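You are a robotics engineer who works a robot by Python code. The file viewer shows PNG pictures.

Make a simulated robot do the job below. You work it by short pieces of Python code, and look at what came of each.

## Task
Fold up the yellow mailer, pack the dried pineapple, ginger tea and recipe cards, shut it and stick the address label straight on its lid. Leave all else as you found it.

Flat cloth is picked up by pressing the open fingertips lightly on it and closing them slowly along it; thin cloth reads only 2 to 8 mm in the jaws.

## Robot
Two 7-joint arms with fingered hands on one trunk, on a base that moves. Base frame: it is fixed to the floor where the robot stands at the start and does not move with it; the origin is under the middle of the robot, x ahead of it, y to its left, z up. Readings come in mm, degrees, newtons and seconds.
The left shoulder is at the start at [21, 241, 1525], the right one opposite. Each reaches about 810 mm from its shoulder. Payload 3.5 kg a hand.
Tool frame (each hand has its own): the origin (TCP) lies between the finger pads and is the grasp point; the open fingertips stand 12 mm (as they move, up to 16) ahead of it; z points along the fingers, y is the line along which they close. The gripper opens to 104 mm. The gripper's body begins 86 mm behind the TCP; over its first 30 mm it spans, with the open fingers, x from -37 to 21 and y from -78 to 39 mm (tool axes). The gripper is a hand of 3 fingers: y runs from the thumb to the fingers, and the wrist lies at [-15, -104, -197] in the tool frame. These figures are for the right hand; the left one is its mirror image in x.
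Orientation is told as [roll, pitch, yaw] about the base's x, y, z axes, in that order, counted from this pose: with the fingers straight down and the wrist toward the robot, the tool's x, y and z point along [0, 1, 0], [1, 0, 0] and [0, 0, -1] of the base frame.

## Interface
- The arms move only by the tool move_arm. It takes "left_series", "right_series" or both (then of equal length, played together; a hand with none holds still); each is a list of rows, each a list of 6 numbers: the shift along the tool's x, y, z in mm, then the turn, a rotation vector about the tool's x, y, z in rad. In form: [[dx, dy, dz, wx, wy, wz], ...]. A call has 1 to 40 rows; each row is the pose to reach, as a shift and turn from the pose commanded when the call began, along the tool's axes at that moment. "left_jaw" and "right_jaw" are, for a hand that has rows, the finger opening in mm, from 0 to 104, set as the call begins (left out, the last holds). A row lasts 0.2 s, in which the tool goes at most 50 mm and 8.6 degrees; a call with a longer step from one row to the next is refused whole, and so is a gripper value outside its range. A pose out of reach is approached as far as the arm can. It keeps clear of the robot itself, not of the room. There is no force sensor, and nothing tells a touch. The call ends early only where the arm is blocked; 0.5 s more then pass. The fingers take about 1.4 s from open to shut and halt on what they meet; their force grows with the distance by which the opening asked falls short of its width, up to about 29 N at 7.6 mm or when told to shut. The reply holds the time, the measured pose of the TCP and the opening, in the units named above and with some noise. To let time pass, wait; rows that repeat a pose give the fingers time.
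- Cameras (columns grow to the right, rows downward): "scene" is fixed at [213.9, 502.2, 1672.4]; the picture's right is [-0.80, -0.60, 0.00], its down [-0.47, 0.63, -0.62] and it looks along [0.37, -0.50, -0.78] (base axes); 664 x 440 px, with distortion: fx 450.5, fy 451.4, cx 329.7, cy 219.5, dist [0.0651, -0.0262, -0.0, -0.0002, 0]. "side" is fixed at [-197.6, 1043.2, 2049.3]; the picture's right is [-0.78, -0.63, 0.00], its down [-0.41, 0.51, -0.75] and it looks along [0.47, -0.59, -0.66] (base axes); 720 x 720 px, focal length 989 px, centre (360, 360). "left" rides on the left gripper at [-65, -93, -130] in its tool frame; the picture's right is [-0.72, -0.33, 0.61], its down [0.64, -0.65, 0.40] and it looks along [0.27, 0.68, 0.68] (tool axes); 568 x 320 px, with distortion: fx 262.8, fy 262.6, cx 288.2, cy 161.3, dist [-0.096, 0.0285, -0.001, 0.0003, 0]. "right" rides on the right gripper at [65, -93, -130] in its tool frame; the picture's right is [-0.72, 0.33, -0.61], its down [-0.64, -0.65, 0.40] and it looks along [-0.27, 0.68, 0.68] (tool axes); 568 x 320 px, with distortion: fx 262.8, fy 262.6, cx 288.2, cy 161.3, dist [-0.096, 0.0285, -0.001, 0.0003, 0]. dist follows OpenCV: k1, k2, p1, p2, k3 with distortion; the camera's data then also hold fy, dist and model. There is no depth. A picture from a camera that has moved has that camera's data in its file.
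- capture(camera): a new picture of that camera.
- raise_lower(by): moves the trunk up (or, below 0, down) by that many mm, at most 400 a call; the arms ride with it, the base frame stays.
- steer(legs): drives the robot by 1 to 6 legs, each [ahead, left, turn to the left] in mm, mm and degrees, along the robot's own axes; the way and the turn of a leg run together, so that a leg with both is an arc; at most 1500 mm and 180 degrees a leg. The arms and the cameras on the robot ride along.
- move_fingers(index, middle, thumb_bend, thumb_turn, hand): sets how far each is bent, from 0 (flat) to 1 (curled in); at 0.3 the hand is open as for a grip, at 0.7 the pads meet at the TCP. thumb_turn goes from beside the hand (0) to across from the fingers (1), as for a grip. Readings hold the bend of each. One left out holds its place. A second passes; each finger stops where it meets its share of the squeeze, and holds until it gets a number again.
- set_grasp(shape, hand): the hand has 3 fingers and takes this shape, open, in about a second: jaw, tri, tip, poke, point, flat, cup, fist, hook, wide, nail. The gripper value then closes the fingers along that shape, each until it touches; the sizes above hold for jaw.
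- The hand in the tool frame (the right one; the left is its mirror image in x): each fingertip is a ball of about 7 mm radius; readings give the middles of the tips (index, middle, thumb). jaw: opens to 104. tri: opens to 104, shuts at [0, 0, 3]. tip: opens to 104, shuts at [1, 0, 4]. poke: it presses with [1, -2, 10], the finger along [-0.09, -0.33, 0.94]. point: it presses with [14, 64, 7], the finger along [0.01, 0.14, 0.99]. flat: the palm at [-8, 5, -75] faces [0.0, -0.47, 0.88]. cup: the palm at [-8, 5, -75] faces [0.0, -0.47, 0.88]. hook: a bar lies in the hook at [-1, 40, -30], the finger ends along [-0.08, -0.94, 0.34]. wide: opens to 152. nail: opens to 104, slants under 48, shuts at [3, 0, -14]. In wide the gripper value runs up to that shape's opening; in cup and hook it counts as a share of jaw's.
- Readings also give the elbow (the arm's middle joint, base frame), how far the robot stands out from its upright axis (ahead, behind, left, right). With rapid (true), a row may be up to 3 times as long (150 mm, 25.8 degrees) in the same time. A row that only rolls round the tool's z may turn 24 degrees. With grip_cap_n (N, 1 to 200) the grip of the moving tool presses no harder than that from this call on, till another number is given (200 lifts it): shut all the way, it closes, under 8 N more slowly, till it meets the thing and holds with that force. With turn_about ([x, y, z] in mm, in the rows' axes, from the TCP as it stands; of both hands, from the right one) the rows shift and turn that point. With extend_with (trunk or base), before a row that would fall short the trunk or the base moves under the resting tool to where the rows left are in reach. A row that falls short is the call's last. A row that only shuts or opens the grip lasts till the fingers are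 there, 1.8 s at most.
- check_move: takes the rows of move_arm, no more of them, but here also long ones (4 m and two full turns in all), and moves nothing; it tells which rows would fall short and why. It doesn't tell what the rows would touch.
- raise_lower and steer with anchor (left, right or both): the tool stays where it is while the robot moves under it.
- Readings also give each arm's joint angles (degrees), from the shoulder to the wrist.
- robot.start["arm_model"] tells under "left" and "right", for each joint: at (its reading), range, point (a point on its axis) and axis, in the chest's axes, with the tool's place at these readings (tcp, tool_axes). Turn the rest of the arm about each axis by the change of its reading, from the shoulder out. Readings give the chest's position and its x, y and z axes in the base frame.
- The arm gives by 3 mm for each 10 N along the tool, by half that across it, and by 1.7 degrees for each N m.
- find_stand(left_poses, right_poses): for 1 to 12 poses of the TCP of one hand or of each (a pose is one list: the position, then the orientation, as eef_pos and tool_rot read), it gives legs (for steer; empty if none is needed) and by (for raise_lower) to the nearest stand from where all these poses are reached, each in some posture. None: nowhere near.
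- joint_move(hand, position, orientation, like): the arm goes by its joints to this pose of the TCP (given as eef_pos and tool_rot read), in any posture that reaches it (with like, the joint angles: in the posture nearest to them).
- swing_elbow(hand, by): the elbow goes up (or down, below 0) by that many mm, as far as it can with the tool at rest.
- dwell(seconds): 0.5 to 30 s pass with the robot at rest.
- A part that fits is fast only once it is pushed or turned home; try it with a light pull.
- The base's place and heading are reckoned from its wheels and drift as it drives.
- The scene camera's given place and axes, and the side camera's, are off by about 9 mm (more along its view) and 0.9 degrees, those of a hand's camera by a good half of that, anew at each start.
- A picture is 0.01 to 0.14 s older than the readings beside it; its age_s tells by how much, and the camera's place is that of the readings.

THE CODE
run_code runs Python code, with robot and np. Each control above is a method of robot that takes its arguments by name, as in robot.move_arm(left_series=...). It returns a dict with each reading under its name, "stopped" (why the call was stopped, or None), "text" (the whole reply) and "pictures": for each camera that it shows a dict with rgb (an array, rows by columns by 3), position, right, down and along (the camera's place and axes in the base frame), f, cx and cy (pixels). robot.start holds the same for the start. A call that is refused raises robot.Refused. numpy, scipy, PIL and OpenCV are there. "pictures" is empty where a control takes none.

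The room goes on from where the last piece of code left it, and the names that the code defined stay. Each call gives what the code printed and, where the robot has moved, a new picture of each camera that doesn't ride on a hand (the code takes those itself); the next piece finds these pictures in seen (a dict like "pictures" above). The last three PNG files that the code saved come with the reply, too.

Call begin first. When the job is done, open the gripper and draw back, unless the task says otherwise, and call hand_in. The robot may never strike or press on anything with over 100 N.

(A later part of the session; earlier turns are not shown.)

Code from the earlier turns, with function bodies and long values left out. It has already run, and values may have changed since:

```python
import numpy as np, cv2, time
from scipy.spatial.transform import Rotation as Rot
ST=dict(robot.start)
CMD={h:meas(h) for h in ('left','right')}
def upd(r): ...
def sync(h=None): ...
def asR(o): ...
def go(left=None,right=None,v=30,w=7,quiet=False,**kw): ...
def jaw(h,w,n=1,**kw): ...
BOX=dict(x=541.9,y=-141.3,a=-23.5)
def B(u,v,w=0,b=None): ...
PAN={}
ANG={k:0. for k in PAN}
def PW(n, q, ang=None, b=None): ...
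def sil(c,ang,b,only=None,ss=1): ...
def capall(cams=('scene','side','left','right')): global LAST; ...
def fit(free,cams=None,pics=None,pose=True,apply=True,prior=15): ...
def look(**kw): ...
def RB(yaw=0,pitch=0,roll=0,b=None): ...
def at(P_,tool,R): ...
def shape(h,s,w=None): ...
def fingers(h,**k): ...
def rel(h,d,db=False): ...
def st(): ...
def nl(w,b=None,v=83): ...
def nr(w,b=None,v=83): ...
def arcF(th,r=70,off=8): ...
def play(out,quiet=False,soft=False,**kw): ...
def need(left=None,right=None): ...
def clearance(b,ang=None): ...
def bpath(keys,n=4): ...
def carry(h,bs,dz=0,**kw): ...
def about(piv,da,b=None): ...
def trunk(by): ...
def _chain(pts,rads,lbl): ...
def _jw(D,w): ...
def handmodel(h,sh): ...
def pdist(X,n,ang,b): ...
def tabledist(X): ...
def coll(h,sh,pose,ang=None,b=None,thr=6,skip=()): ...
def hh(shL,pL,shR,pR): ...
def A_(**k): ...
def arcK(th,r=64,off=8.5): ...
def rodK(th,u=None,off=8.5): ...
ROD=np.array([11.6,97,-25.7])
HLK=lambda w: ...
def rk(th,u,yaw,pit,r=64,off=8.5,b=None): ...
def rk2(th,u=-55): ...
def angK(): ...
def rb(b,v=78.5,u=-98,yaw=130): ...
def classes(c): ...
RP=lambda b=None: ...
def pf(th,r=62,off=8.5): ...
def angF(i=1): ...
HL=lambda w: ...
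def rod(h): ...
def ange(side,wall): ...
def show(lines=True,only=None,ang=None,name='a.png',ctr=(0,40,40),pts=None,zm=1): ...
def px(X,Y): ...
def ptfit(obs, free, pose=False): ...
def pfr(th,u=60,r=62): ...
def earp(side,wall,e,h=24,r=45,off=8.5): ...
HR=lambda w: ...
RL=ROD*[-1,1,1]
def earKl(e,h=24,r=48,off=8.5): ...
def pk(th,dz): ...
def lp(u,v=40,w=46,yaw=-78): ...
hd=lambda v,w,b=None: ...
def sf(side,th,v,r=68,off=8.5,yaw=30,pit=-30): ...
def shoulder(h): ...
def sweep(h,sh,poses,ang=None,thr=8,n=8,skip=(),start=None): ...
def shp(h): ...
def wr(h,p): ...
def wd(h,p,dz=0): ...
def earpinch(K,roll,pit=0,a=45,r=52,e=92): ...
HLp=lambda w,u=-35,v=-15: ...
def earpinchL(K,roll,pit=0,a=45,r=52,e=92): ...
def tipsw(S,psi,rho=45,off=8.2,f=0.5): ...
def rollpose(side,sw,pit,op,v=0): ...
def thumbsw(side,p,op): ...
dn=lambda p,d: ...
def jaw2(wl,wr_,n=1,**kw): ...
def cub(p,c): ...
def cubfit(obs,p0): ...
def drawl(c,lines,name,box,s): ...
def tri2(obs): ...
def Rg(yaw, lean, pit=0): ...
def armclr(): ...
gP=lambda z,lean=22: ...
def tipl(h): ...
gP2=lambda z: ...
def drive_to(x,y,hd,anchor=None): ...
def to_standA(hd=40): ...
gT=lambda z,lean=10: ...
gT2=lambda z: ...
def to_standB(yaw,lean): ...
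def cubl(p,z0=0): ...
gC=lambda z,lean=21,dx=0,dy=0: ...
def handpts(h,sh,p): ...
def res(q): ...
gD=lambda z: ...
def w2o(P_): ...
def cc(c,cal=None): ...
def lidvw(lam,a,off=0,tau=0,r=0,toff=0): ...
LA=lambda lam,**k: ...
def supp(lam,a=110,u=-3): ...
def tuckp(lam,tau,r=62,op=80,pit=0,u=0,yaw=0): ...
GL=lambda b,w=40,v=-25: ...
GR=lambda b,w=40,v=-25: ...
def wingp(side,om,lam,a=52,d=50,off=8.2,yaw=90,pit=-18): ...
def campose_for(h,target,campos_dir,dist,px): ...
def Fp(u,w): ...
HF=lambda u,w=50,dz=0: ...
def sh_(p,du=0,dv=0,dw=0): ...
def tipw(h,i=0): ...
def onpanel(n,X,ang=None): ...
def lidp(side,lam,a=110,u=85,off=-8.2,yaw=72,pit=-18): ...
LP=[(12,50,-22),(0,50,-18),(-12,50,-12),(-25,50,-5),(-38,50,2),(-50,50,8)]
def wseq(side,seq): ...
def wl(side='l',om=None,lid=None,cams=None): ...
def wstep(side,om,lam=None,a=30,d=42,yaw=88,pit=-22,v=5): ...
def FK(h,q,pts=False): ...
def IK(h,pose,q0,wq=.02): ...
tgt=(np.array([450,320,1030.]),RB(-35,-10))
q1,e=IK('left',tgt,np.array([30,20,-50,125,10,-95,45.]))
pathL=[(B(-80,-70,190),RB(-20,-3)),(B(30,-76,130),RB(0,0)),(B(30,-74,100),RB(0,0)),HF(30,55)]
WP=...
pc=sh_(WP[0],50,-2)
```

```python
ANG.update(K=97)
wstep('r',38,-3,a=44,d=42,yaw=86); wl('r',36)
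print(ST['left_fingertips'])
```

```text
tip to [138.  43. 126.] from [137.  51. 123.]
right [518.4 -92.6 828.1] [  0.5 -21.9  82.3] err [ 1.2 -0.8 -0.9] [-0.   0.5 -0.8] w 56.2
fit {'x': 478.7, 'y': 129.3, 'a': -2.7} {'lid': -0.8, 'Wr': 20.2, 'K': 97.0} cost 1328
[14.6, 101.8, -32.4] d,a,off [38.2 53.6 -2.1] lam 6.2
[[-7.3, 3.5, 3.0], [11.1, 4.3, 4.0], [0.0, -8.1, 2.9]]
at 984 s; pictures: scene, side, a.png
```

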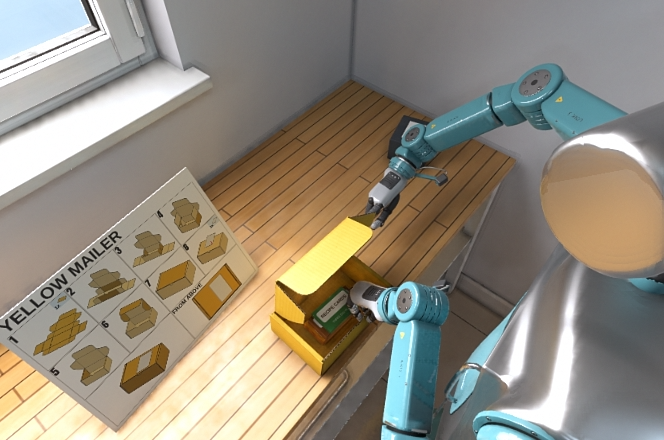

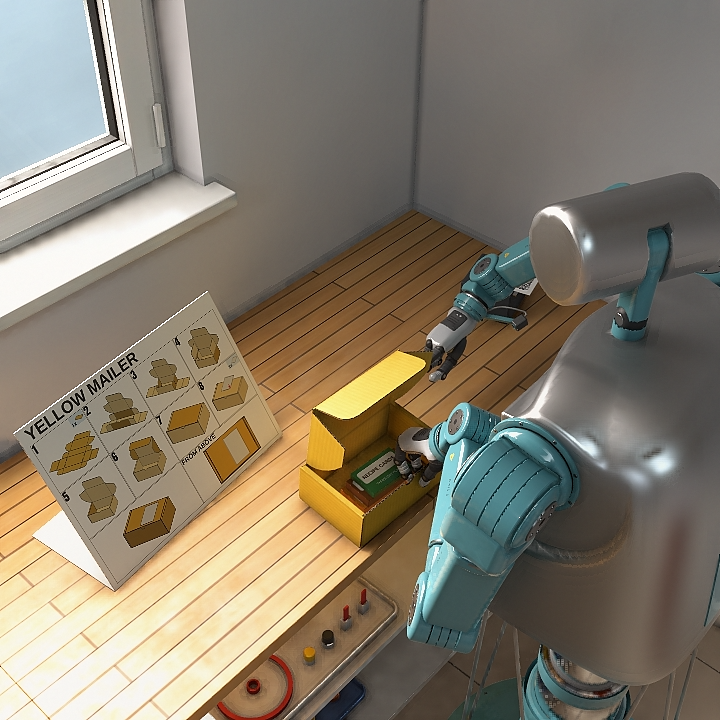

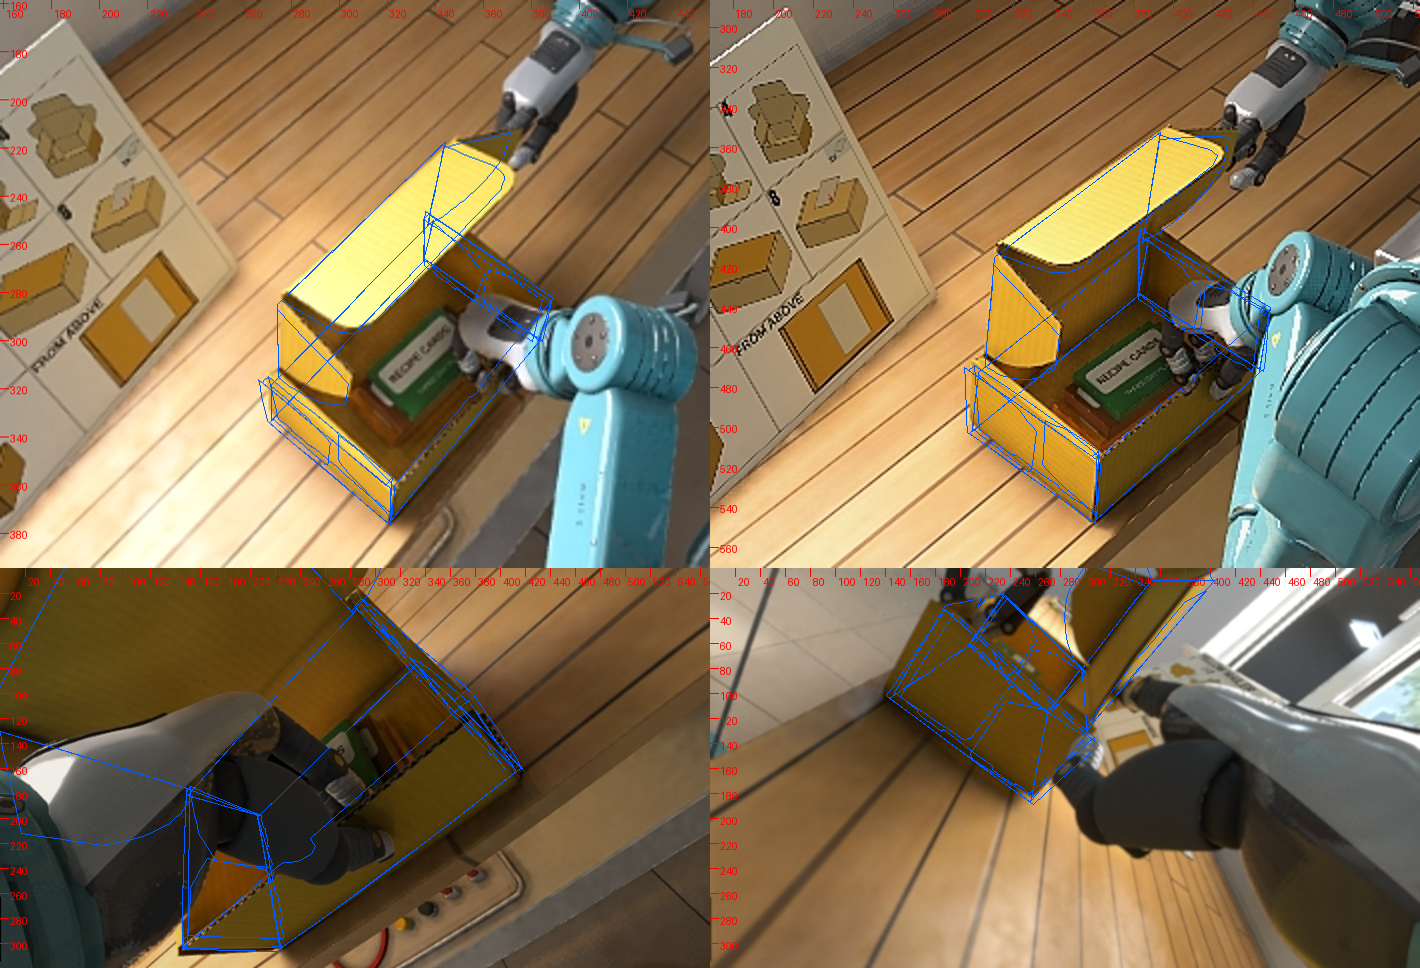

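```python
def PT(n,ang):
    par,h,ax,_=PAN[n]
    if par is None:
        R=Rot.from_rotvec(np.array([1.,0,0])*np.radians(ang.get('base',0))).as_matrix(); h=np.array([0,-71.5,0.]); return R,h-R@h
    Rp,tp=PT(par,ang); R=Rot.from_rotvec(ax*np.radians(ang.get(n,0))).as_matrix()
    return Rp@R,tp+Rp@(h-R@h)
ANG.update(base=4,K=91,lid=2,Wr=22)
def wl(side='l',om=None,lid=None,cams=None,new=True):
    h='left' if side=='l' else 'right'
    if new: capall()
    if om is not None: ANG['W'+side]=om
    if lid is not None: ANG['lid']=lid
    fit(['lid','W'+side,'K','base'],cams=cams or ('scene','side',h),pose=False)
    show(ctr=(0,60,100),zm=0.8); q=onpanel('W'+side,tipw(h)); print(ST[h+'_fingertips'][0],'d,a,off',np.round([abs(q[0])-100,q[1]-151.5,q[2]],1),'lam',round(ANG['lid']+ANG['K']-90,1))
wl('r',new=False)
```

```text
fit {'x': 478.7, 'y': 129.3, 'a': -2.7} {'lid': 2.5, 'Wr': 24.6, 'K': 91.5, 'base': 5.1} cost 912
[14.6, 101.8, -32.4] d,a,off [37.6 41.5 -5.7] lam 4.0
at 984 s; pictures: a.png
```

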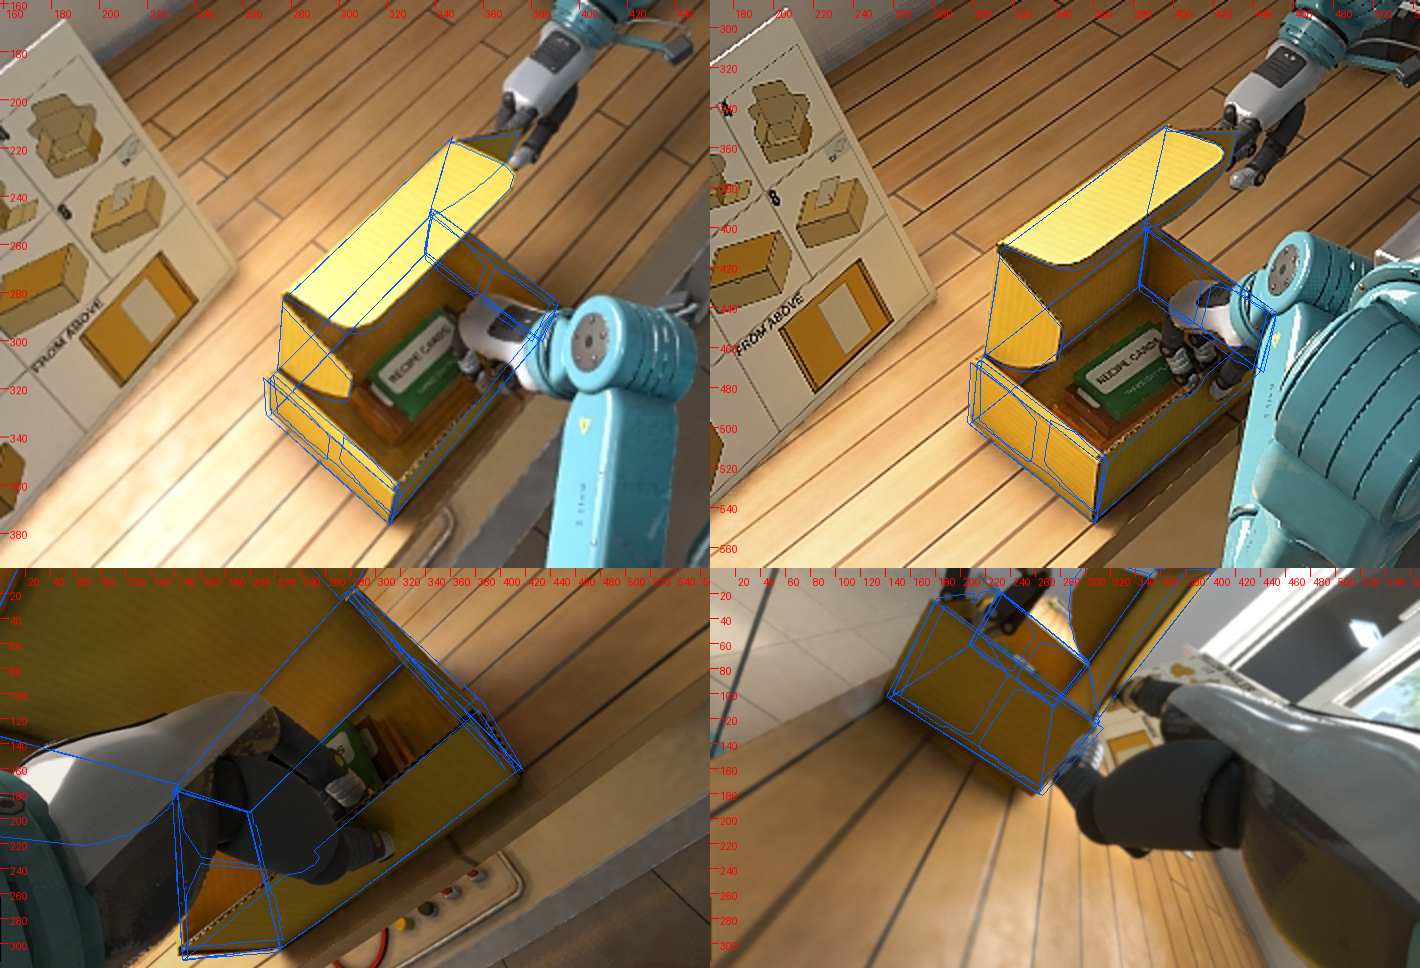

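```python
wstep('r',22,3,a=27,d=42,yaw=86); wl('r',26)
wstep('r',34,2,a=28,d=42,yaw=86); wl('r',33)
```

```text
tip to [142.  48. 119.] from [137.  43. 133.]
right [522.7 -97.3 820.9] [  0.7 -21.8  82.4] err [ 0.6 -1.4 -1.4] [-0.1  0.7 -0.6] w 54.4
fit {'x': 478.7, 'y': 129.3, 'a': -2.7} {'lid': 0.1, 'Wr': 26.3, 'K': 92.0, 'base': 5.6} cost 1033
[15.4, 99.8, -29.5] d,a,off [ 41.   29.  -11.2] lam 2.1
tip to [139.  38. 120.] from [142.  47. 122.]
right [514.6 -95.1 823.7] [  0.4 -21.7  82.2] err [ 2.1 -2.3  0.4] [-0.3  0.4 -0.9] w 50.2
fit {'x': 478.7, 'y': 129.3, 'a': -2.7} {'lid': 1.2, 'Wr': 37.9, 'K': 92.8, 'base': 6.0} cost 1162
[16.0, 96.3, -24.2] d,a,off [ 41.3  26.2 -13.6] lam 4.0
at 986 s; pictures: scene, side, a.png
```

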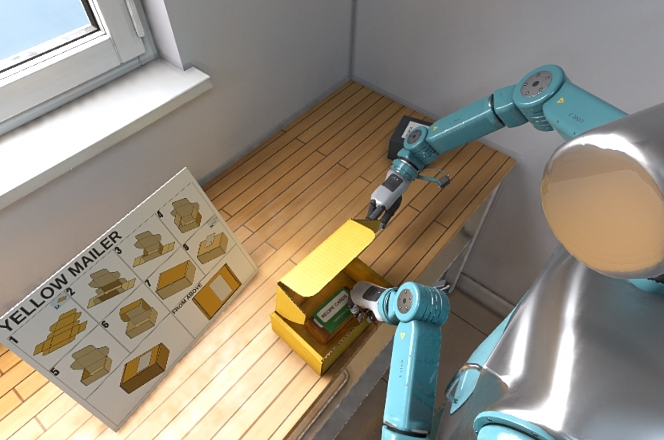

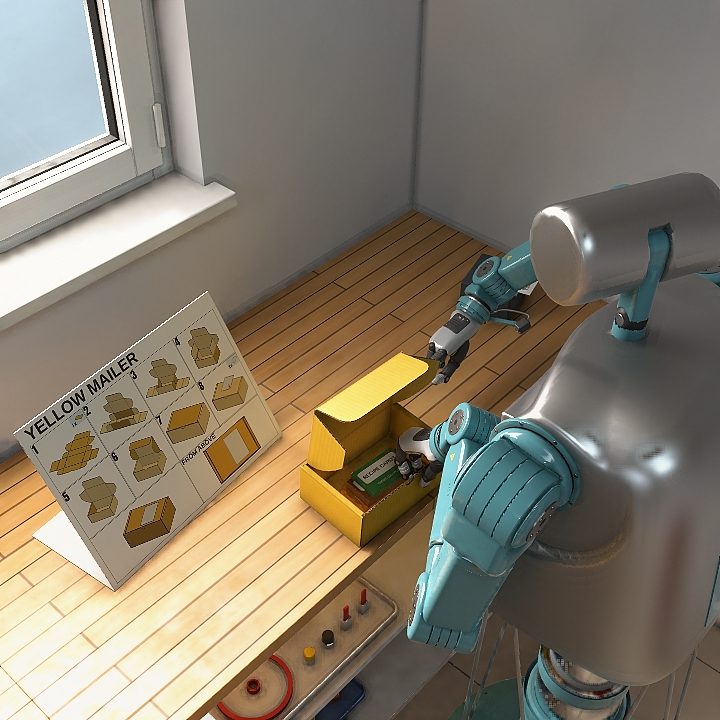

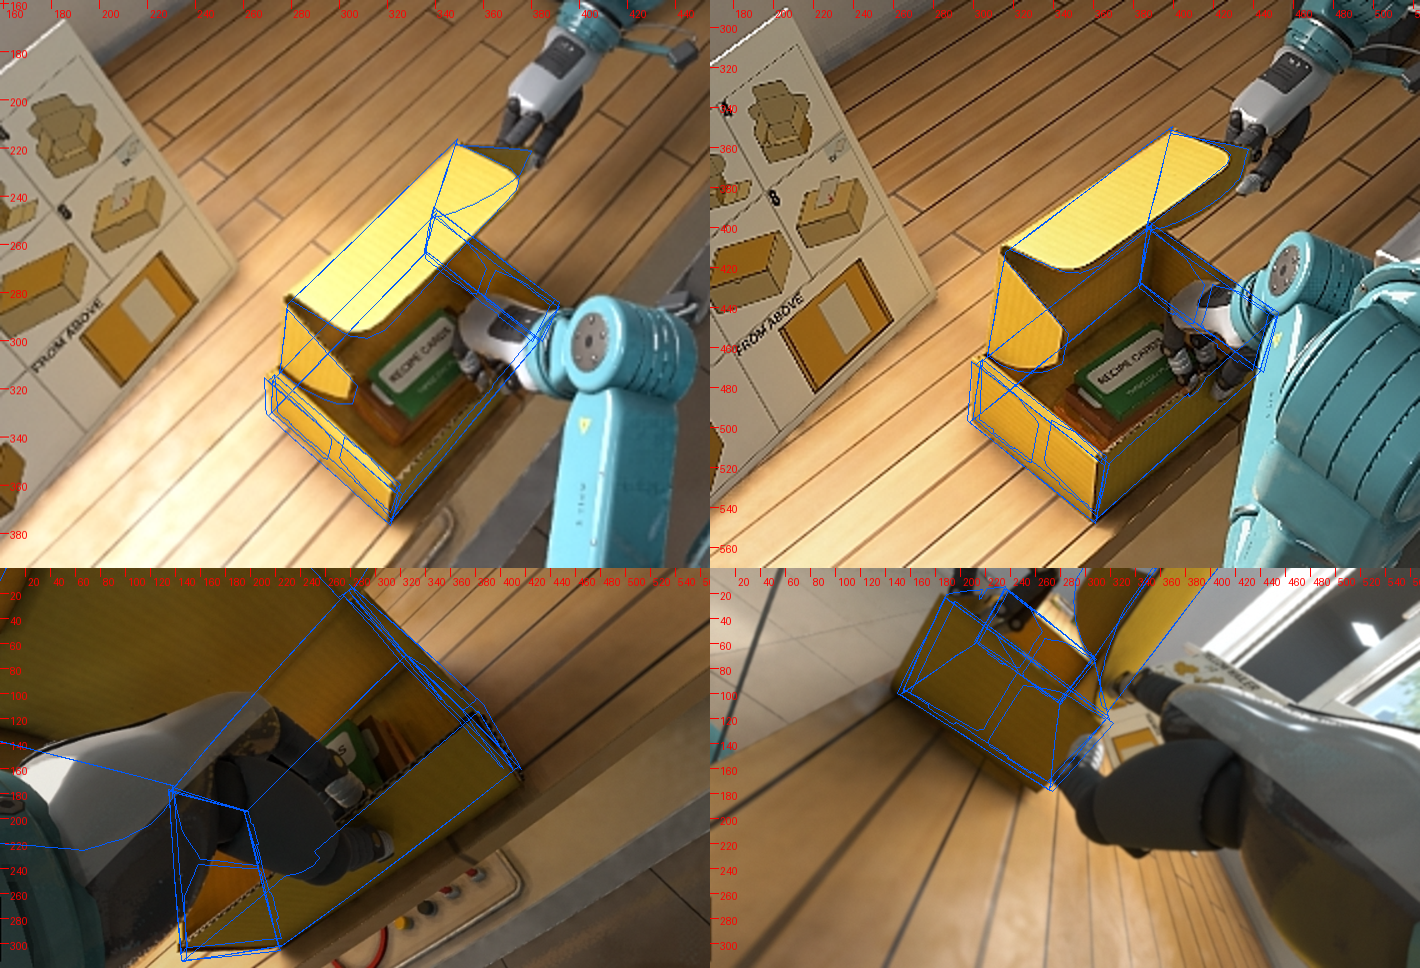

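```python
ANG.update(base=5.5,K=92)
wstep('r',46,2,a=37,d=40,yaw=87); wl('r',47)
wstep('r',60,1,a=45,d=41,yaw=88,pit=-25); wl('r',60)
```

```text
tip to [134.  31. 128.] from [141.  38. 119.]
right [508.  -88.4 831.8] [  0.3 -22.2  83.2] err [ 1.1 -1.7  0.6] [ 0.2  0.3 -1. ] w 48.7
fit {'x': 478.7, 'y': 129.3, 'a': -2.7} {'lid': 15.8, 'Wr': 34.9, 'K': 90.4, 'base': 5.9} cost 1401
[16.1, 94.9, -22.0] d,a,off [39.4 38.7 -5.9] lam 16.2
tip to [128.  24. 136.] from [136.  29. 125.]
right [503.4 -78.8 836.2] [  0.4 -25.4  84.3] err [ 1.8 -1.8  0.7] [ 0.4  0.3 -0.8] w 56.3
fit {'x': 478.7, 'y': 129.3, 'a': -2.7} {'lid': 15.3, 'Wr': 63.7, 'K': 91.6, 'base': 7.8} cost 1516
[17.0, 101.1, -33.2] d,a,off [ 22.6  56.4 -21.1] lam 16.9
at 988 s; pictures: scene, side, a.png
```

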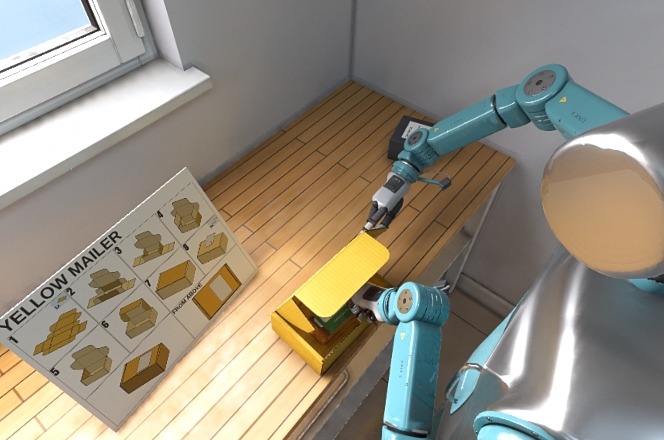

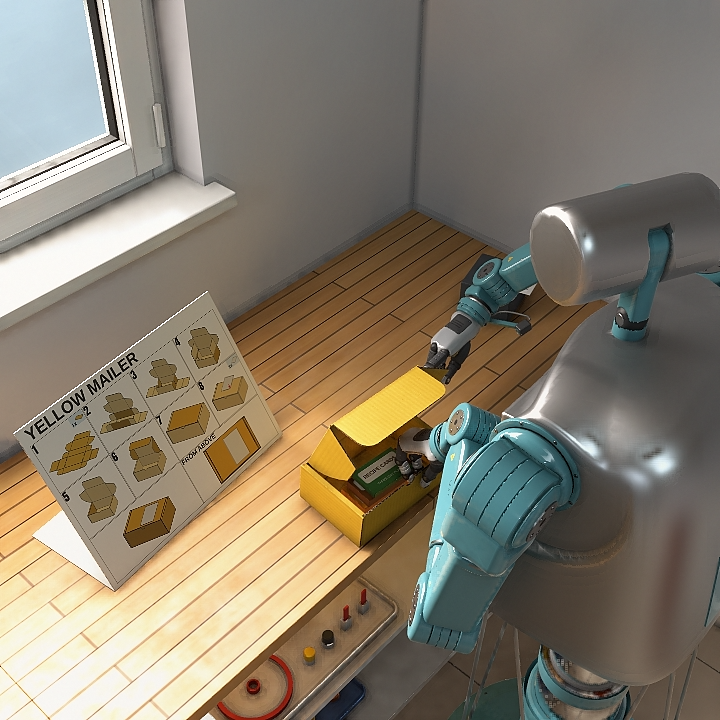

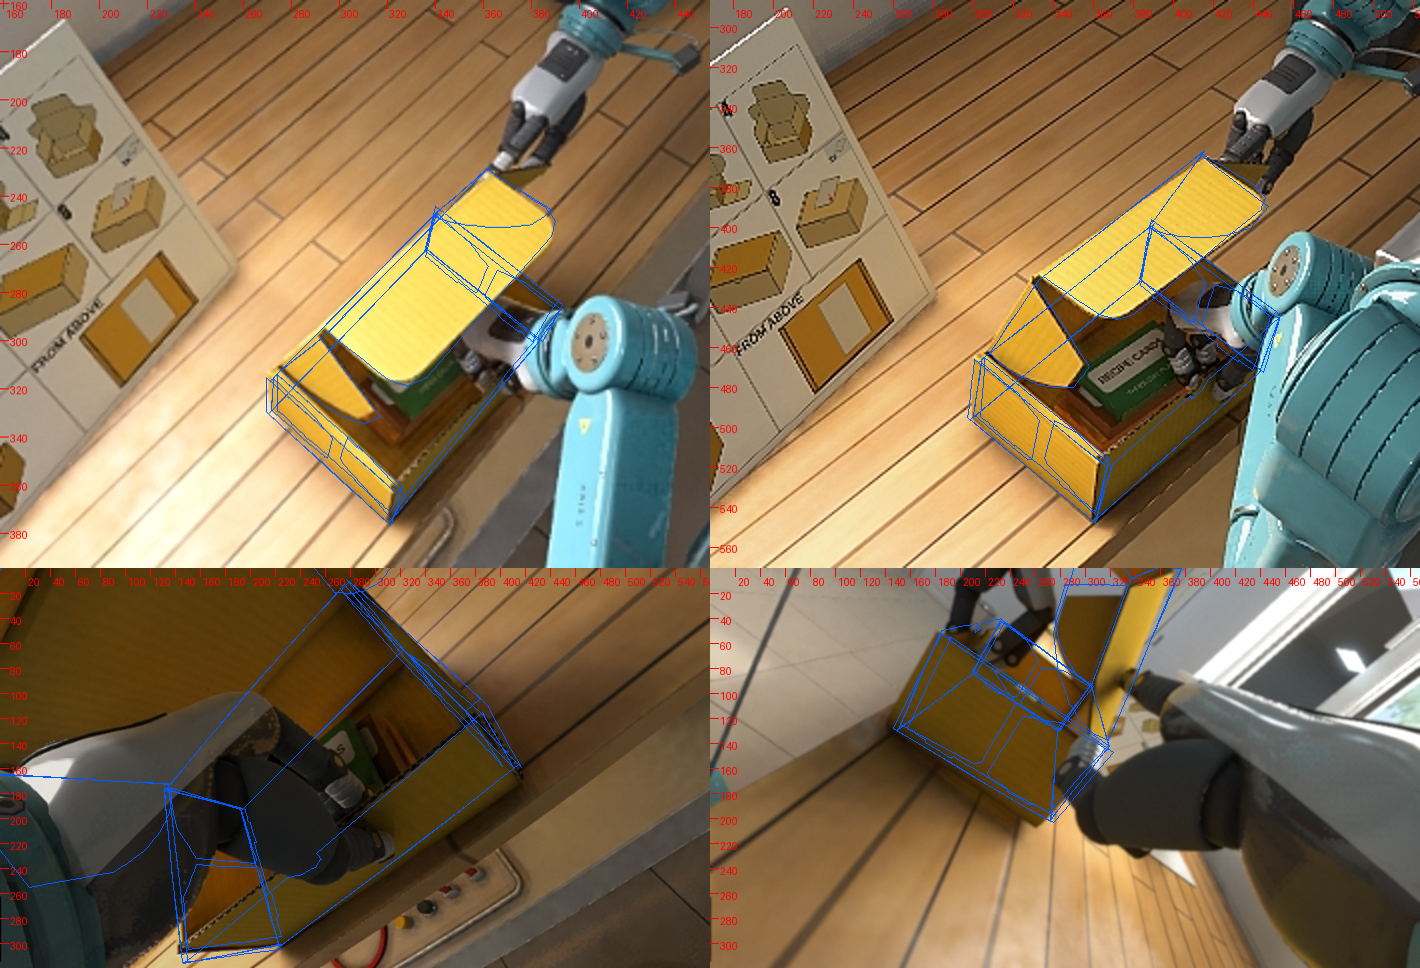

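```python
ANG.update(base=0,K=90)
back=[at(B(145,48,128),ROD,RB(86,-24)),at(B(160,76,130),ROD,RB(82,-22)),at(B(195,76,135),ROD,RB(76,-22))]
go(right=back,v=12,quiet=True)
capall(); ANG.update(Wr=20,lid=0); fit(['lid','Wr','K'],cams=('scene','side','right'),pose=True)
show(ctr=(0,60,100),zm=0.8)
PR=[lidp('r',lam,yaw=y,pit=p,u=88,a=108) for lam,y,p in LP+[(-60,50,13)]]
ANG['K']=86
PR=[lidp('r',lam,yaw=y,pit=p,u=86,a=108) for lam,y,p in [(12,44,-22),(0,44,-16),(-12,44,-10),(-25,44,-3),(-38,44,4),(-50,44,11),(-60,44,17)]]
for lam,p in zip((12,0,-12,-25,-38,-50,-56),PR): print('  ',lam,coll('right','rod',p,LA(lam),thr=12),hh(2,CMD['left'],'rod',p),round(wd('right',p)))
ANG['K']=90
pb=at(B(195,15,172),ROD,RB(60,-22)); pc=at(B(100,20,178),ROD,RB(46,-22))
print(sweep('right','rod',[pb,pc,PR[0]],thr=12),hh(2,CMD['left'],'rod',pc),need(right=[pb,pc]+PR))
```

```text
fit {'x': 473.3, 'y': 125.7, 'a': -5.6} {'lid': 5.5, 'Wr': 12.9, 'K': 89.3} cost 334
   12 {'lid:ind2': 0, 'Wr:ind2': 8} (55, 'camT', 'camT') 309
   0 {'lid:ind2': 0, 'Wr:ind2': 8} (67, 'camT', 'camT') 315
   -12 {'lid:ind2': 0, 'Wr:ind2': 8} (85, 'camT', 'camT') 332
   -25 {'lid:ind2': 0, 'Wr:ind2': 8} (109, 'camT', 'camT') 358
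   -38 {'lid:ind2': 0, 'Wr:ind2': 8} (132, 'camT', 'camT') 390
   -50 {'lid:ind2': 0, 'Wr:ind2': 8} (146, 'ind0', 'thu1') 423
   -56 {'lid:ind2': -8, 'Wr:ind2': 5} (154, 'ind0', 'thu1') 452
{'lid:ind2': (7, np.float64(3.0))} (74, 'camT', 'camT') True
at 990 s; pictures: scene, side, a.png
```

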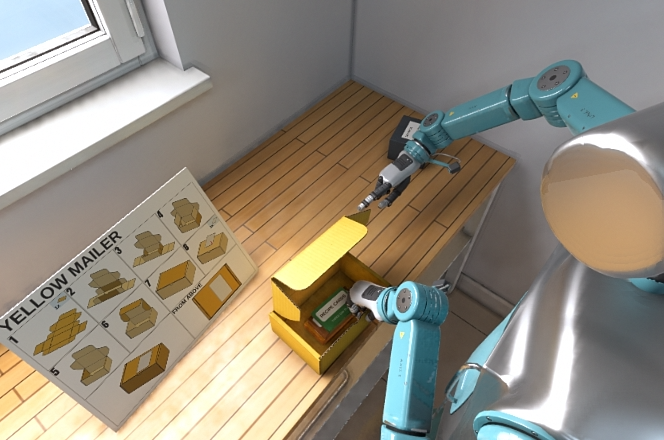

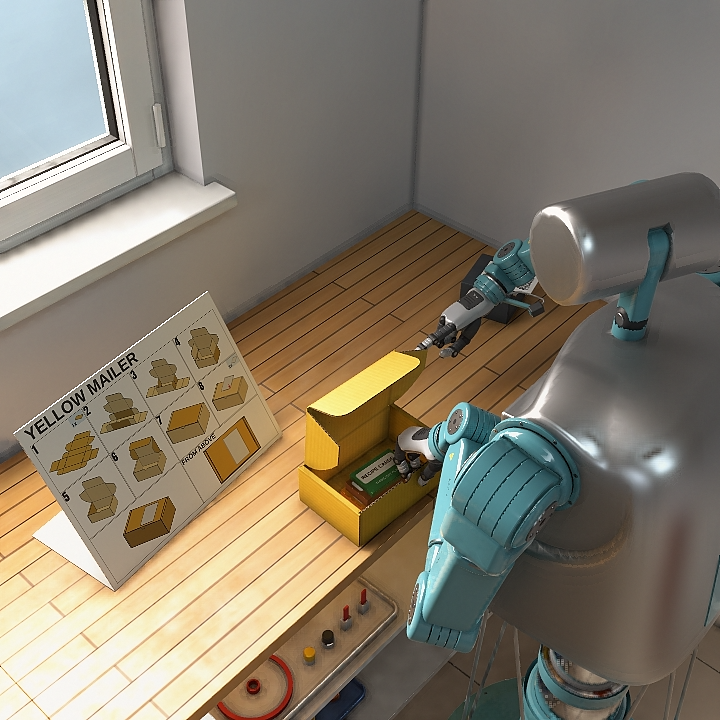

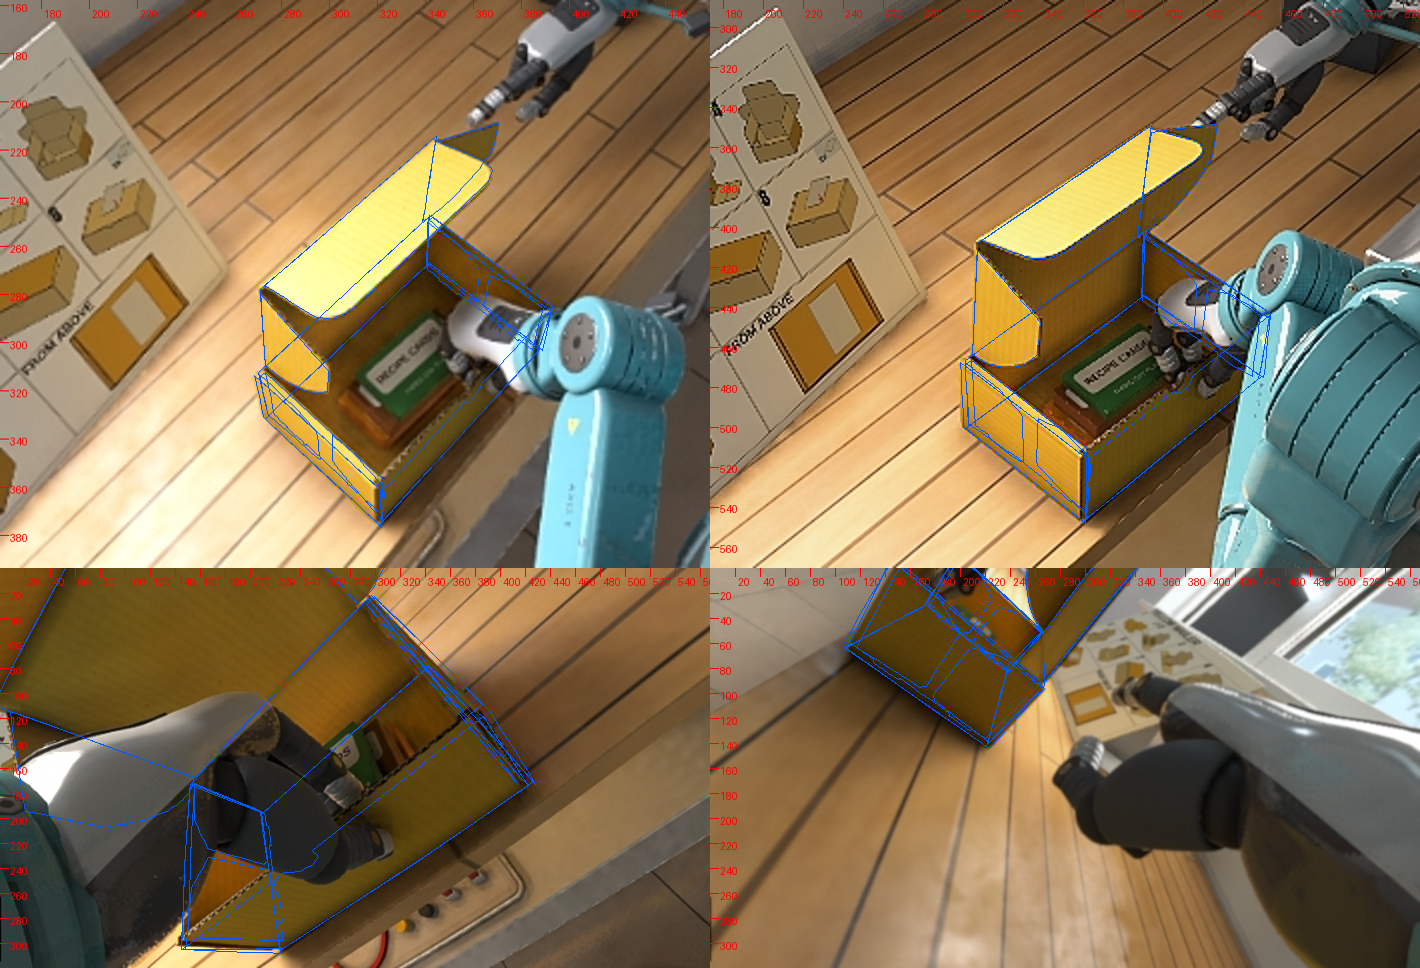

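```python
go(right=[pb,pc,PR[0]],v=30,quiet=True)
go(right=PR[1:],v=12,quiet=True)
go(right=PR[5:0:-1],v=18,quiet=True)
capall(); ANG.update(lid=-23,K=84.5); fit(['lid','K','Wr'],cams=('scene','side','right'),pose=True)
show(ctr=(0,60,100),zm=0.8); print(ST['left_eef_pos'],CMD['left'][0],ST['left_fingertips'])
```

```text
fit {'x': 472.5, 'y': 126.1, 'a': -4.9} {'lid': -25.0, 'K': 82.8, 'Wr': 13.3} cost 667
[404.8, 102.2, 816.8] [404.48597139 102.84031657 814.22462441] [[-5.7, 4.0, 4.6], [12.5, 6.1, 3.9], [0.0, -8.1, 2.6]]
at 997 s; pictures: scene, side, a.png
```

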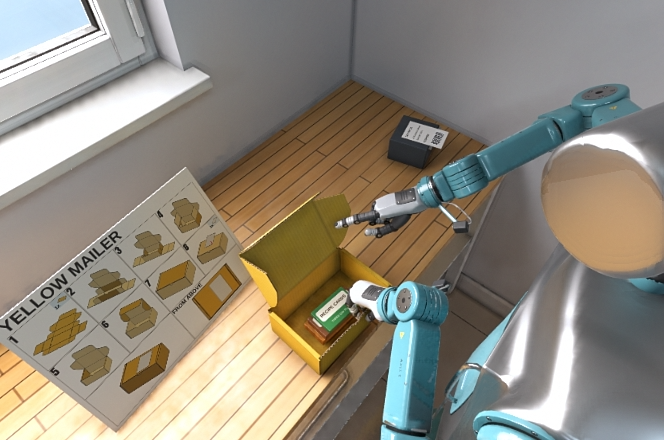

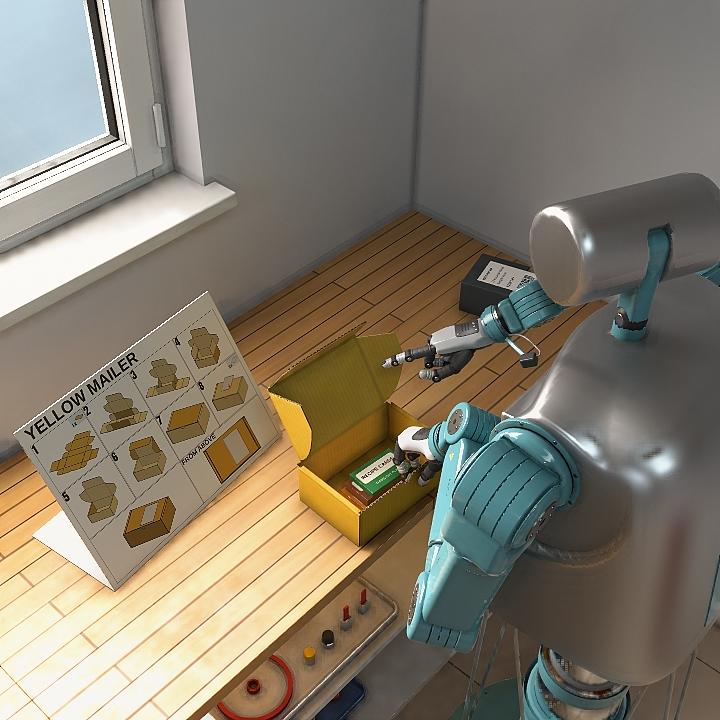

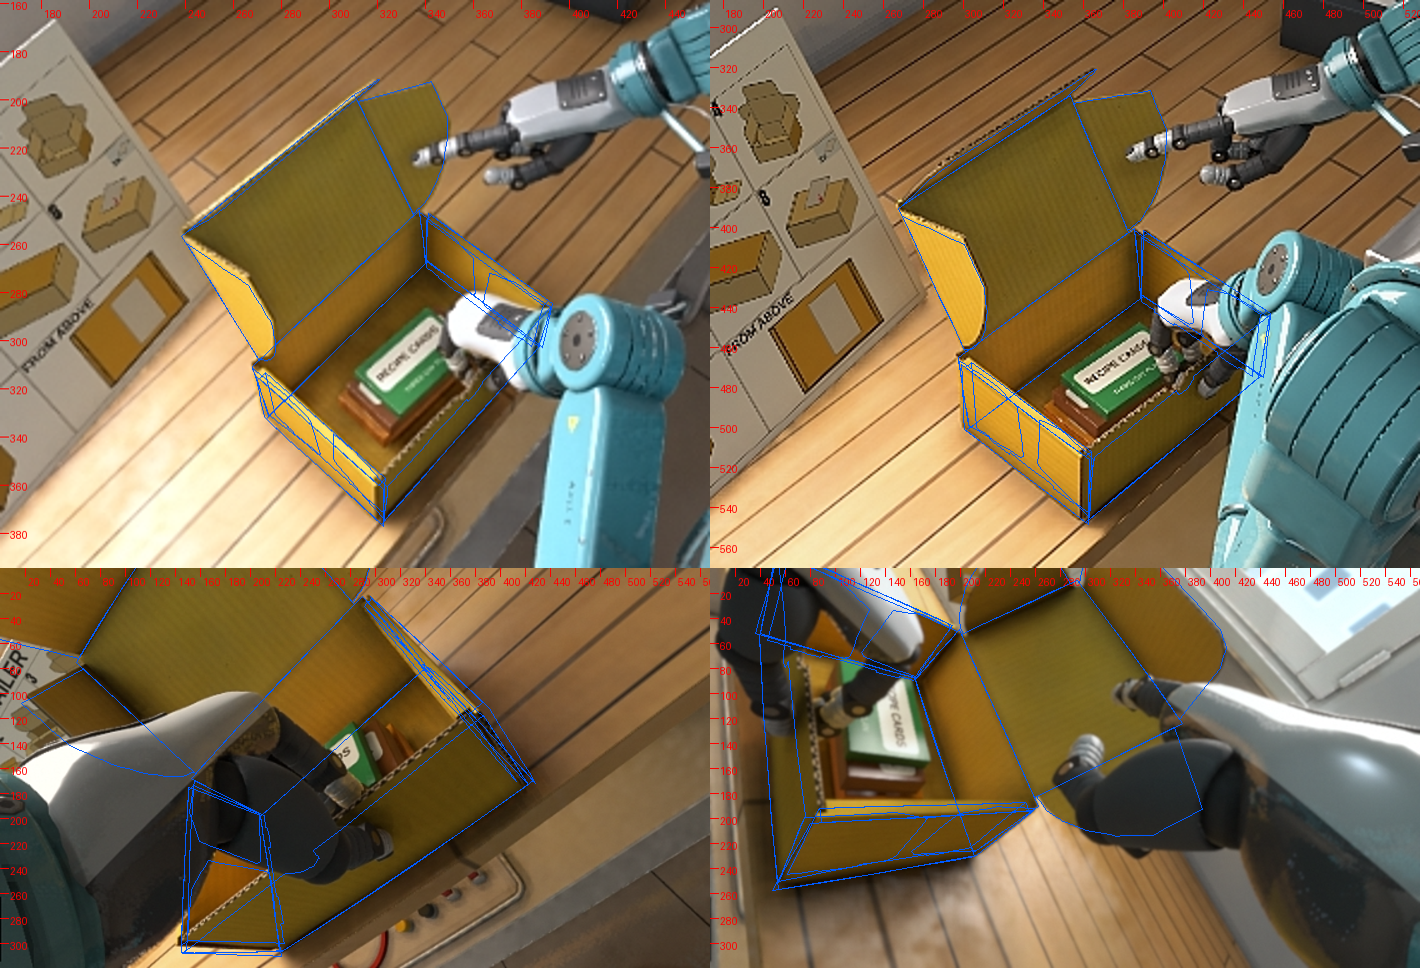

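```python
from scipy.optimize import brentq
ANG.update(F=91); A0=dict(ANG)
def west(side,pose=True):
    h='left' if side=='l' else 'right'; capall(); X=tipw(h); W='W'+side
    def solve():
        f=lambda om: onpanel(W,X,A_(**{W:om}))[2]+8.7
        q=onpanel('lid',X); om0=np.degrees(np.arctan2(q[2],abs(q[0])-100))
        ANG[W]=brentq(f,om0-10,om0+40)
    solve(); fit(['lid','K','base'],pose=pose,cams=('scene','side',h)); solve()
    q=onpanel(W,X); print('  om',round(ANG[W],1),'lam',round(ANG['lid']+ANG['K']-90,1),'d,a',np.round([abs(q[0])-100,q[1]-151.5],1),ST[h+'_fingertips'][0])
    return abs(q[0])-100,q[1]-151.5
def wnext(side,dom=8,d=42,a=None,yaw=86,pit=-22):
    h='left' if side=='l' else 'right'; s=-1 if side=='l' else 1; om=ANG['W'+side]+dom
    a=a or min(62,max(30,.55*d/max(.1,np.cos(np.radians(om)))))
    T=PW('W'+side,np.array([[s*(100+d),151.5+a,-8.7]]),A_(**{'W'+side:om}))[0]
    t0=RL if side=='l' else ROD; nom=CMD[h][0]+asR(CMD[h][1])@t0
    go(**{h:at(nom+T-tipw(h),t0,RB(s*yaw,pit))},v=4,quiet=True)
WP=wseq('r',[(-8,-32,83,78,-26,30,41),(12,-30,85,82,-26,30,41),(22,-22,89,84,-24,30,41)])
pa=at(B(140,45,175),ROD,RB(55,-20)); pb=at(B(200,65,140),ROD,RB(68,-25)); pc=sh_(WP[0],48,-2)
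print(sweep('right','rod',[pa,pb,pc,WP[0]],thr=12)); assert need(right=[pa,pb,pc]+WP)
go(right=[pa,pb,pc,WP[0]],v=25,quiet=True)
go(right=WP[1:],v=8,quiet=True); ANG.update(K=89,lid=-20)
west('r')
for i in range(2):
    wnext('r'); west('r')
show(ctr=(0,60,100),zm=0.8)
```

```text
-8 [139. 108.  99.] {} 159 546 581.0
12 [142.  92. 107.] {'Wr:ind2': 0} 147 544 571.0
22 [141.  75. 112.] {'Wr:ind2': 0} 134 531 564.0
{'Wr:ind1': (11, np.float64(4.0))}
fit {'x': 473.0, 'y': 124.6, 'a': -6.7} {'lid': -15.4, 'K': 84.7, 'base': -0.4} cost 473
  om 22.1 lam -20.7 d,a [39.2 30. ] [11.0, 96.8, -26.5]
fit {'x': 470.4, 'y': 123.2, 'a': -4.1} {'lid': -16.0, 'K': 78.8, 'base': -0.6} cost 708
  om 55.3 lam -27.1 d,a [53.9 21.6] [20.6, 98.0, -26.7]
fit {'x': 471.7, 'y': 125.0, 'a': -3.7} {'lid': -22.1, 'K': 82.5, 'base': 0.7} cost 854
  om 43.2 lam -29.6 d,a [35.1 50.3] [11.7, 96.5, -23.1]
at 1005 s; pictures: scene, side, a.png
```

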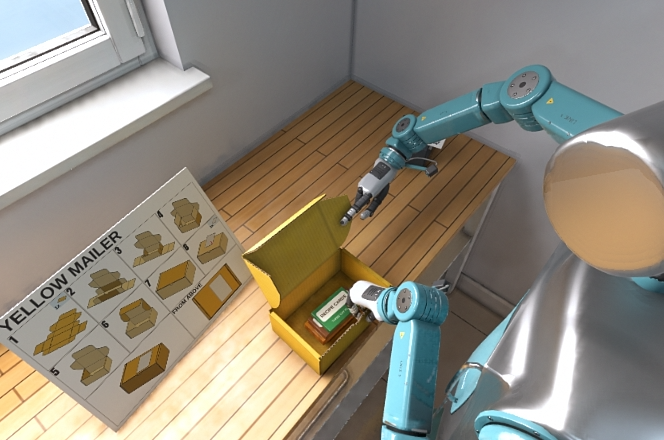

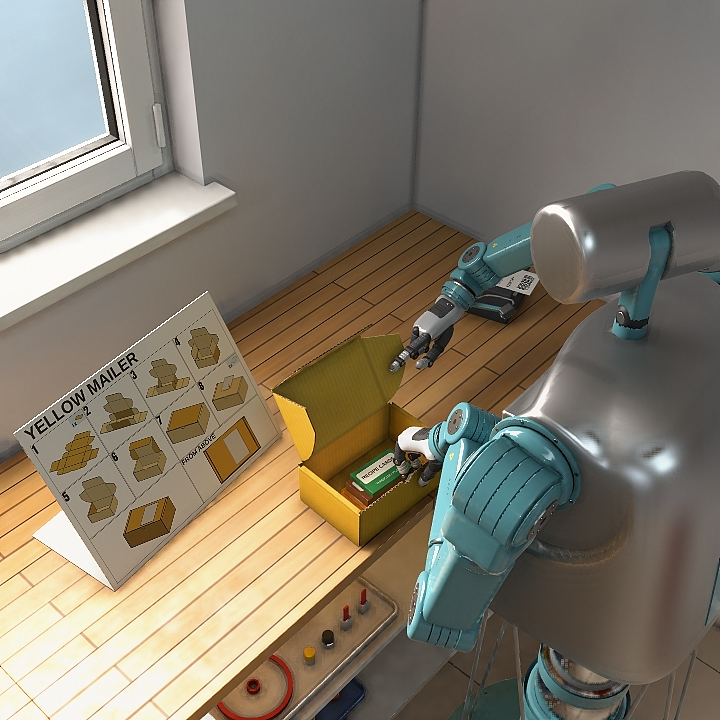

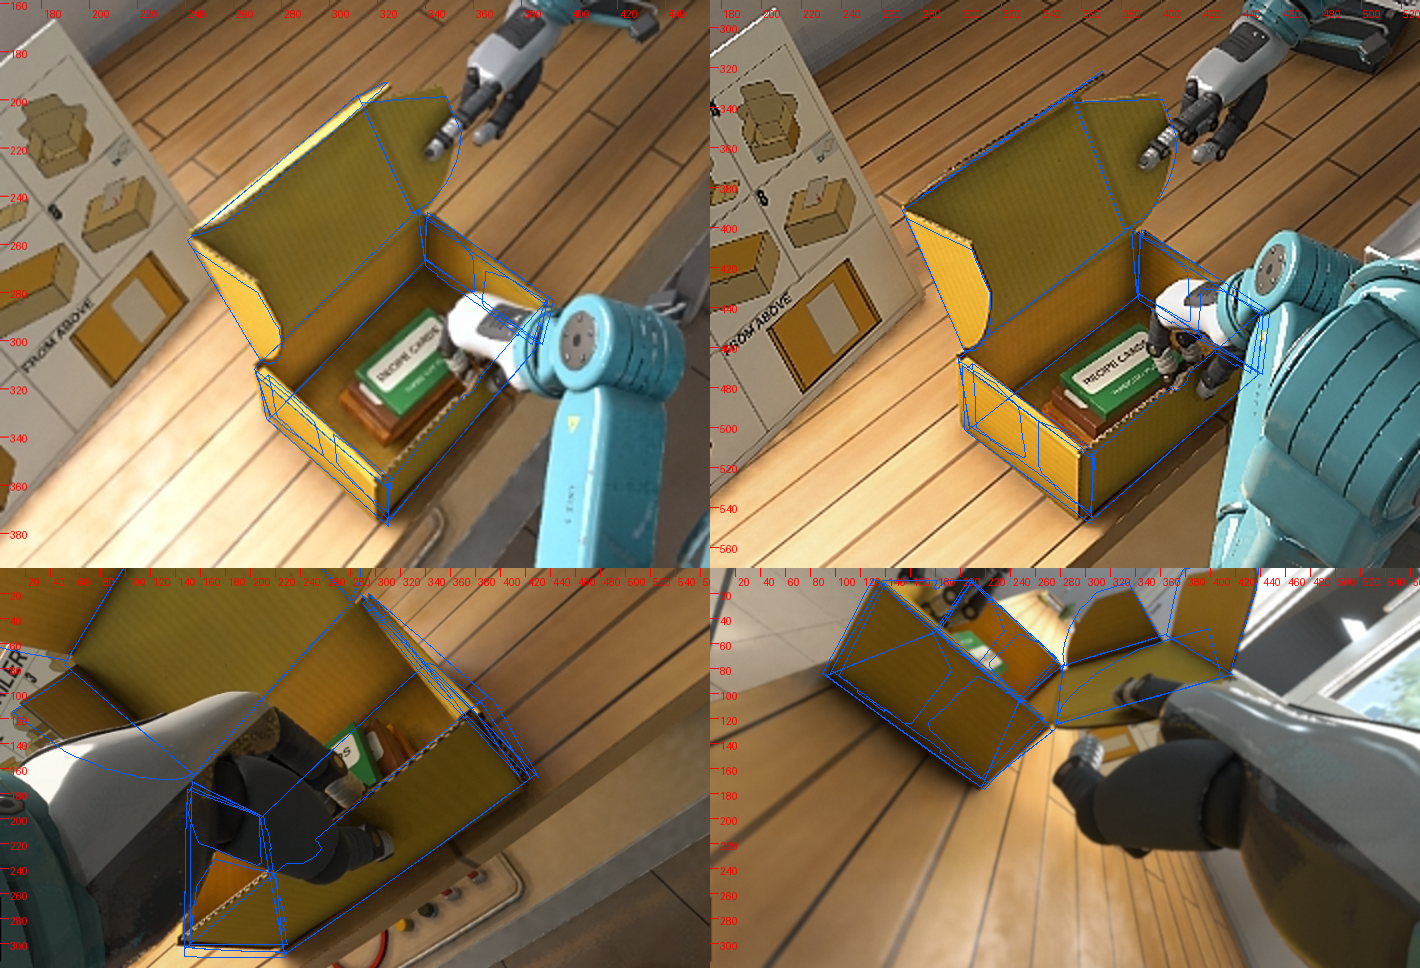

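```python
ANG.update(Wr=14,base=0,K=83,lid=-23)
pa=at(B(195,55,140),ROD,RB(80,-22))
go(right=pa,v=20,quiet=True)
capall(); fit(['lid','K','Wr'],pose=True); A0=dict(ANG)
WP=wseq('r',[(-6,-30,83,78,-26,37,40),(13,-29,84,82,-26,37,40),(24,-21,86,84,-24,37,40)])
pc=sh_(WP[0],48,-2)
print(sweep('right','rod',[pc,WP[0]],thr=12)); assert need(right=[pc]+WP)
go(right=[pc,WP[0]],v=25,quiet=True)
go(right=WP[1:],v=8,quiet=True); ANG.update(K=86,lid=-16)
west('r'); wnext('r',9,d=40,a=36); west('r')
show(ctr=(0,60,100),zm=0.8)
```

```text
fit {'x': 472.6, 'y': 127.0, 'a': -6.9} {'lid': -22.4, 'K': 83.9, 'Wr': 6.8} cost 690
-6 [139. 109. 107.] {'Wr:ind1': 3} 157 531 576.0
13 [141.  96. 114.] {'Wr:ind1': -2} 146 531 566.0
24 [140.  81. 119.] {'Wr:ind2': 0} 133 519 556.0
{'Wr:ind2': (11, np.float64(1.62)), 'Wr:ind1': (5, np.float64(2.0))}
fit {'x': 471.9, 'y': 124.3, 'a': -6.4} {'lid': -17.0, 'K': 86.6, 'base': -0.4} cost 490
  om 22.1 lam -20.5 d,a [38.2 37.1] [11.3, 96.0, -24.8]
fit {'x': 471.4, 'y': 123.4, 'a': -6.3} {'lid': -14.9, 'K': 87.5, 'base': -0.3} cost 512
  om 27.5 lam -17.4 d,a [39.1 31. ] [12.4, 93.3, -21.3]
at 1010 s; pictures: scene, side, a.png
```

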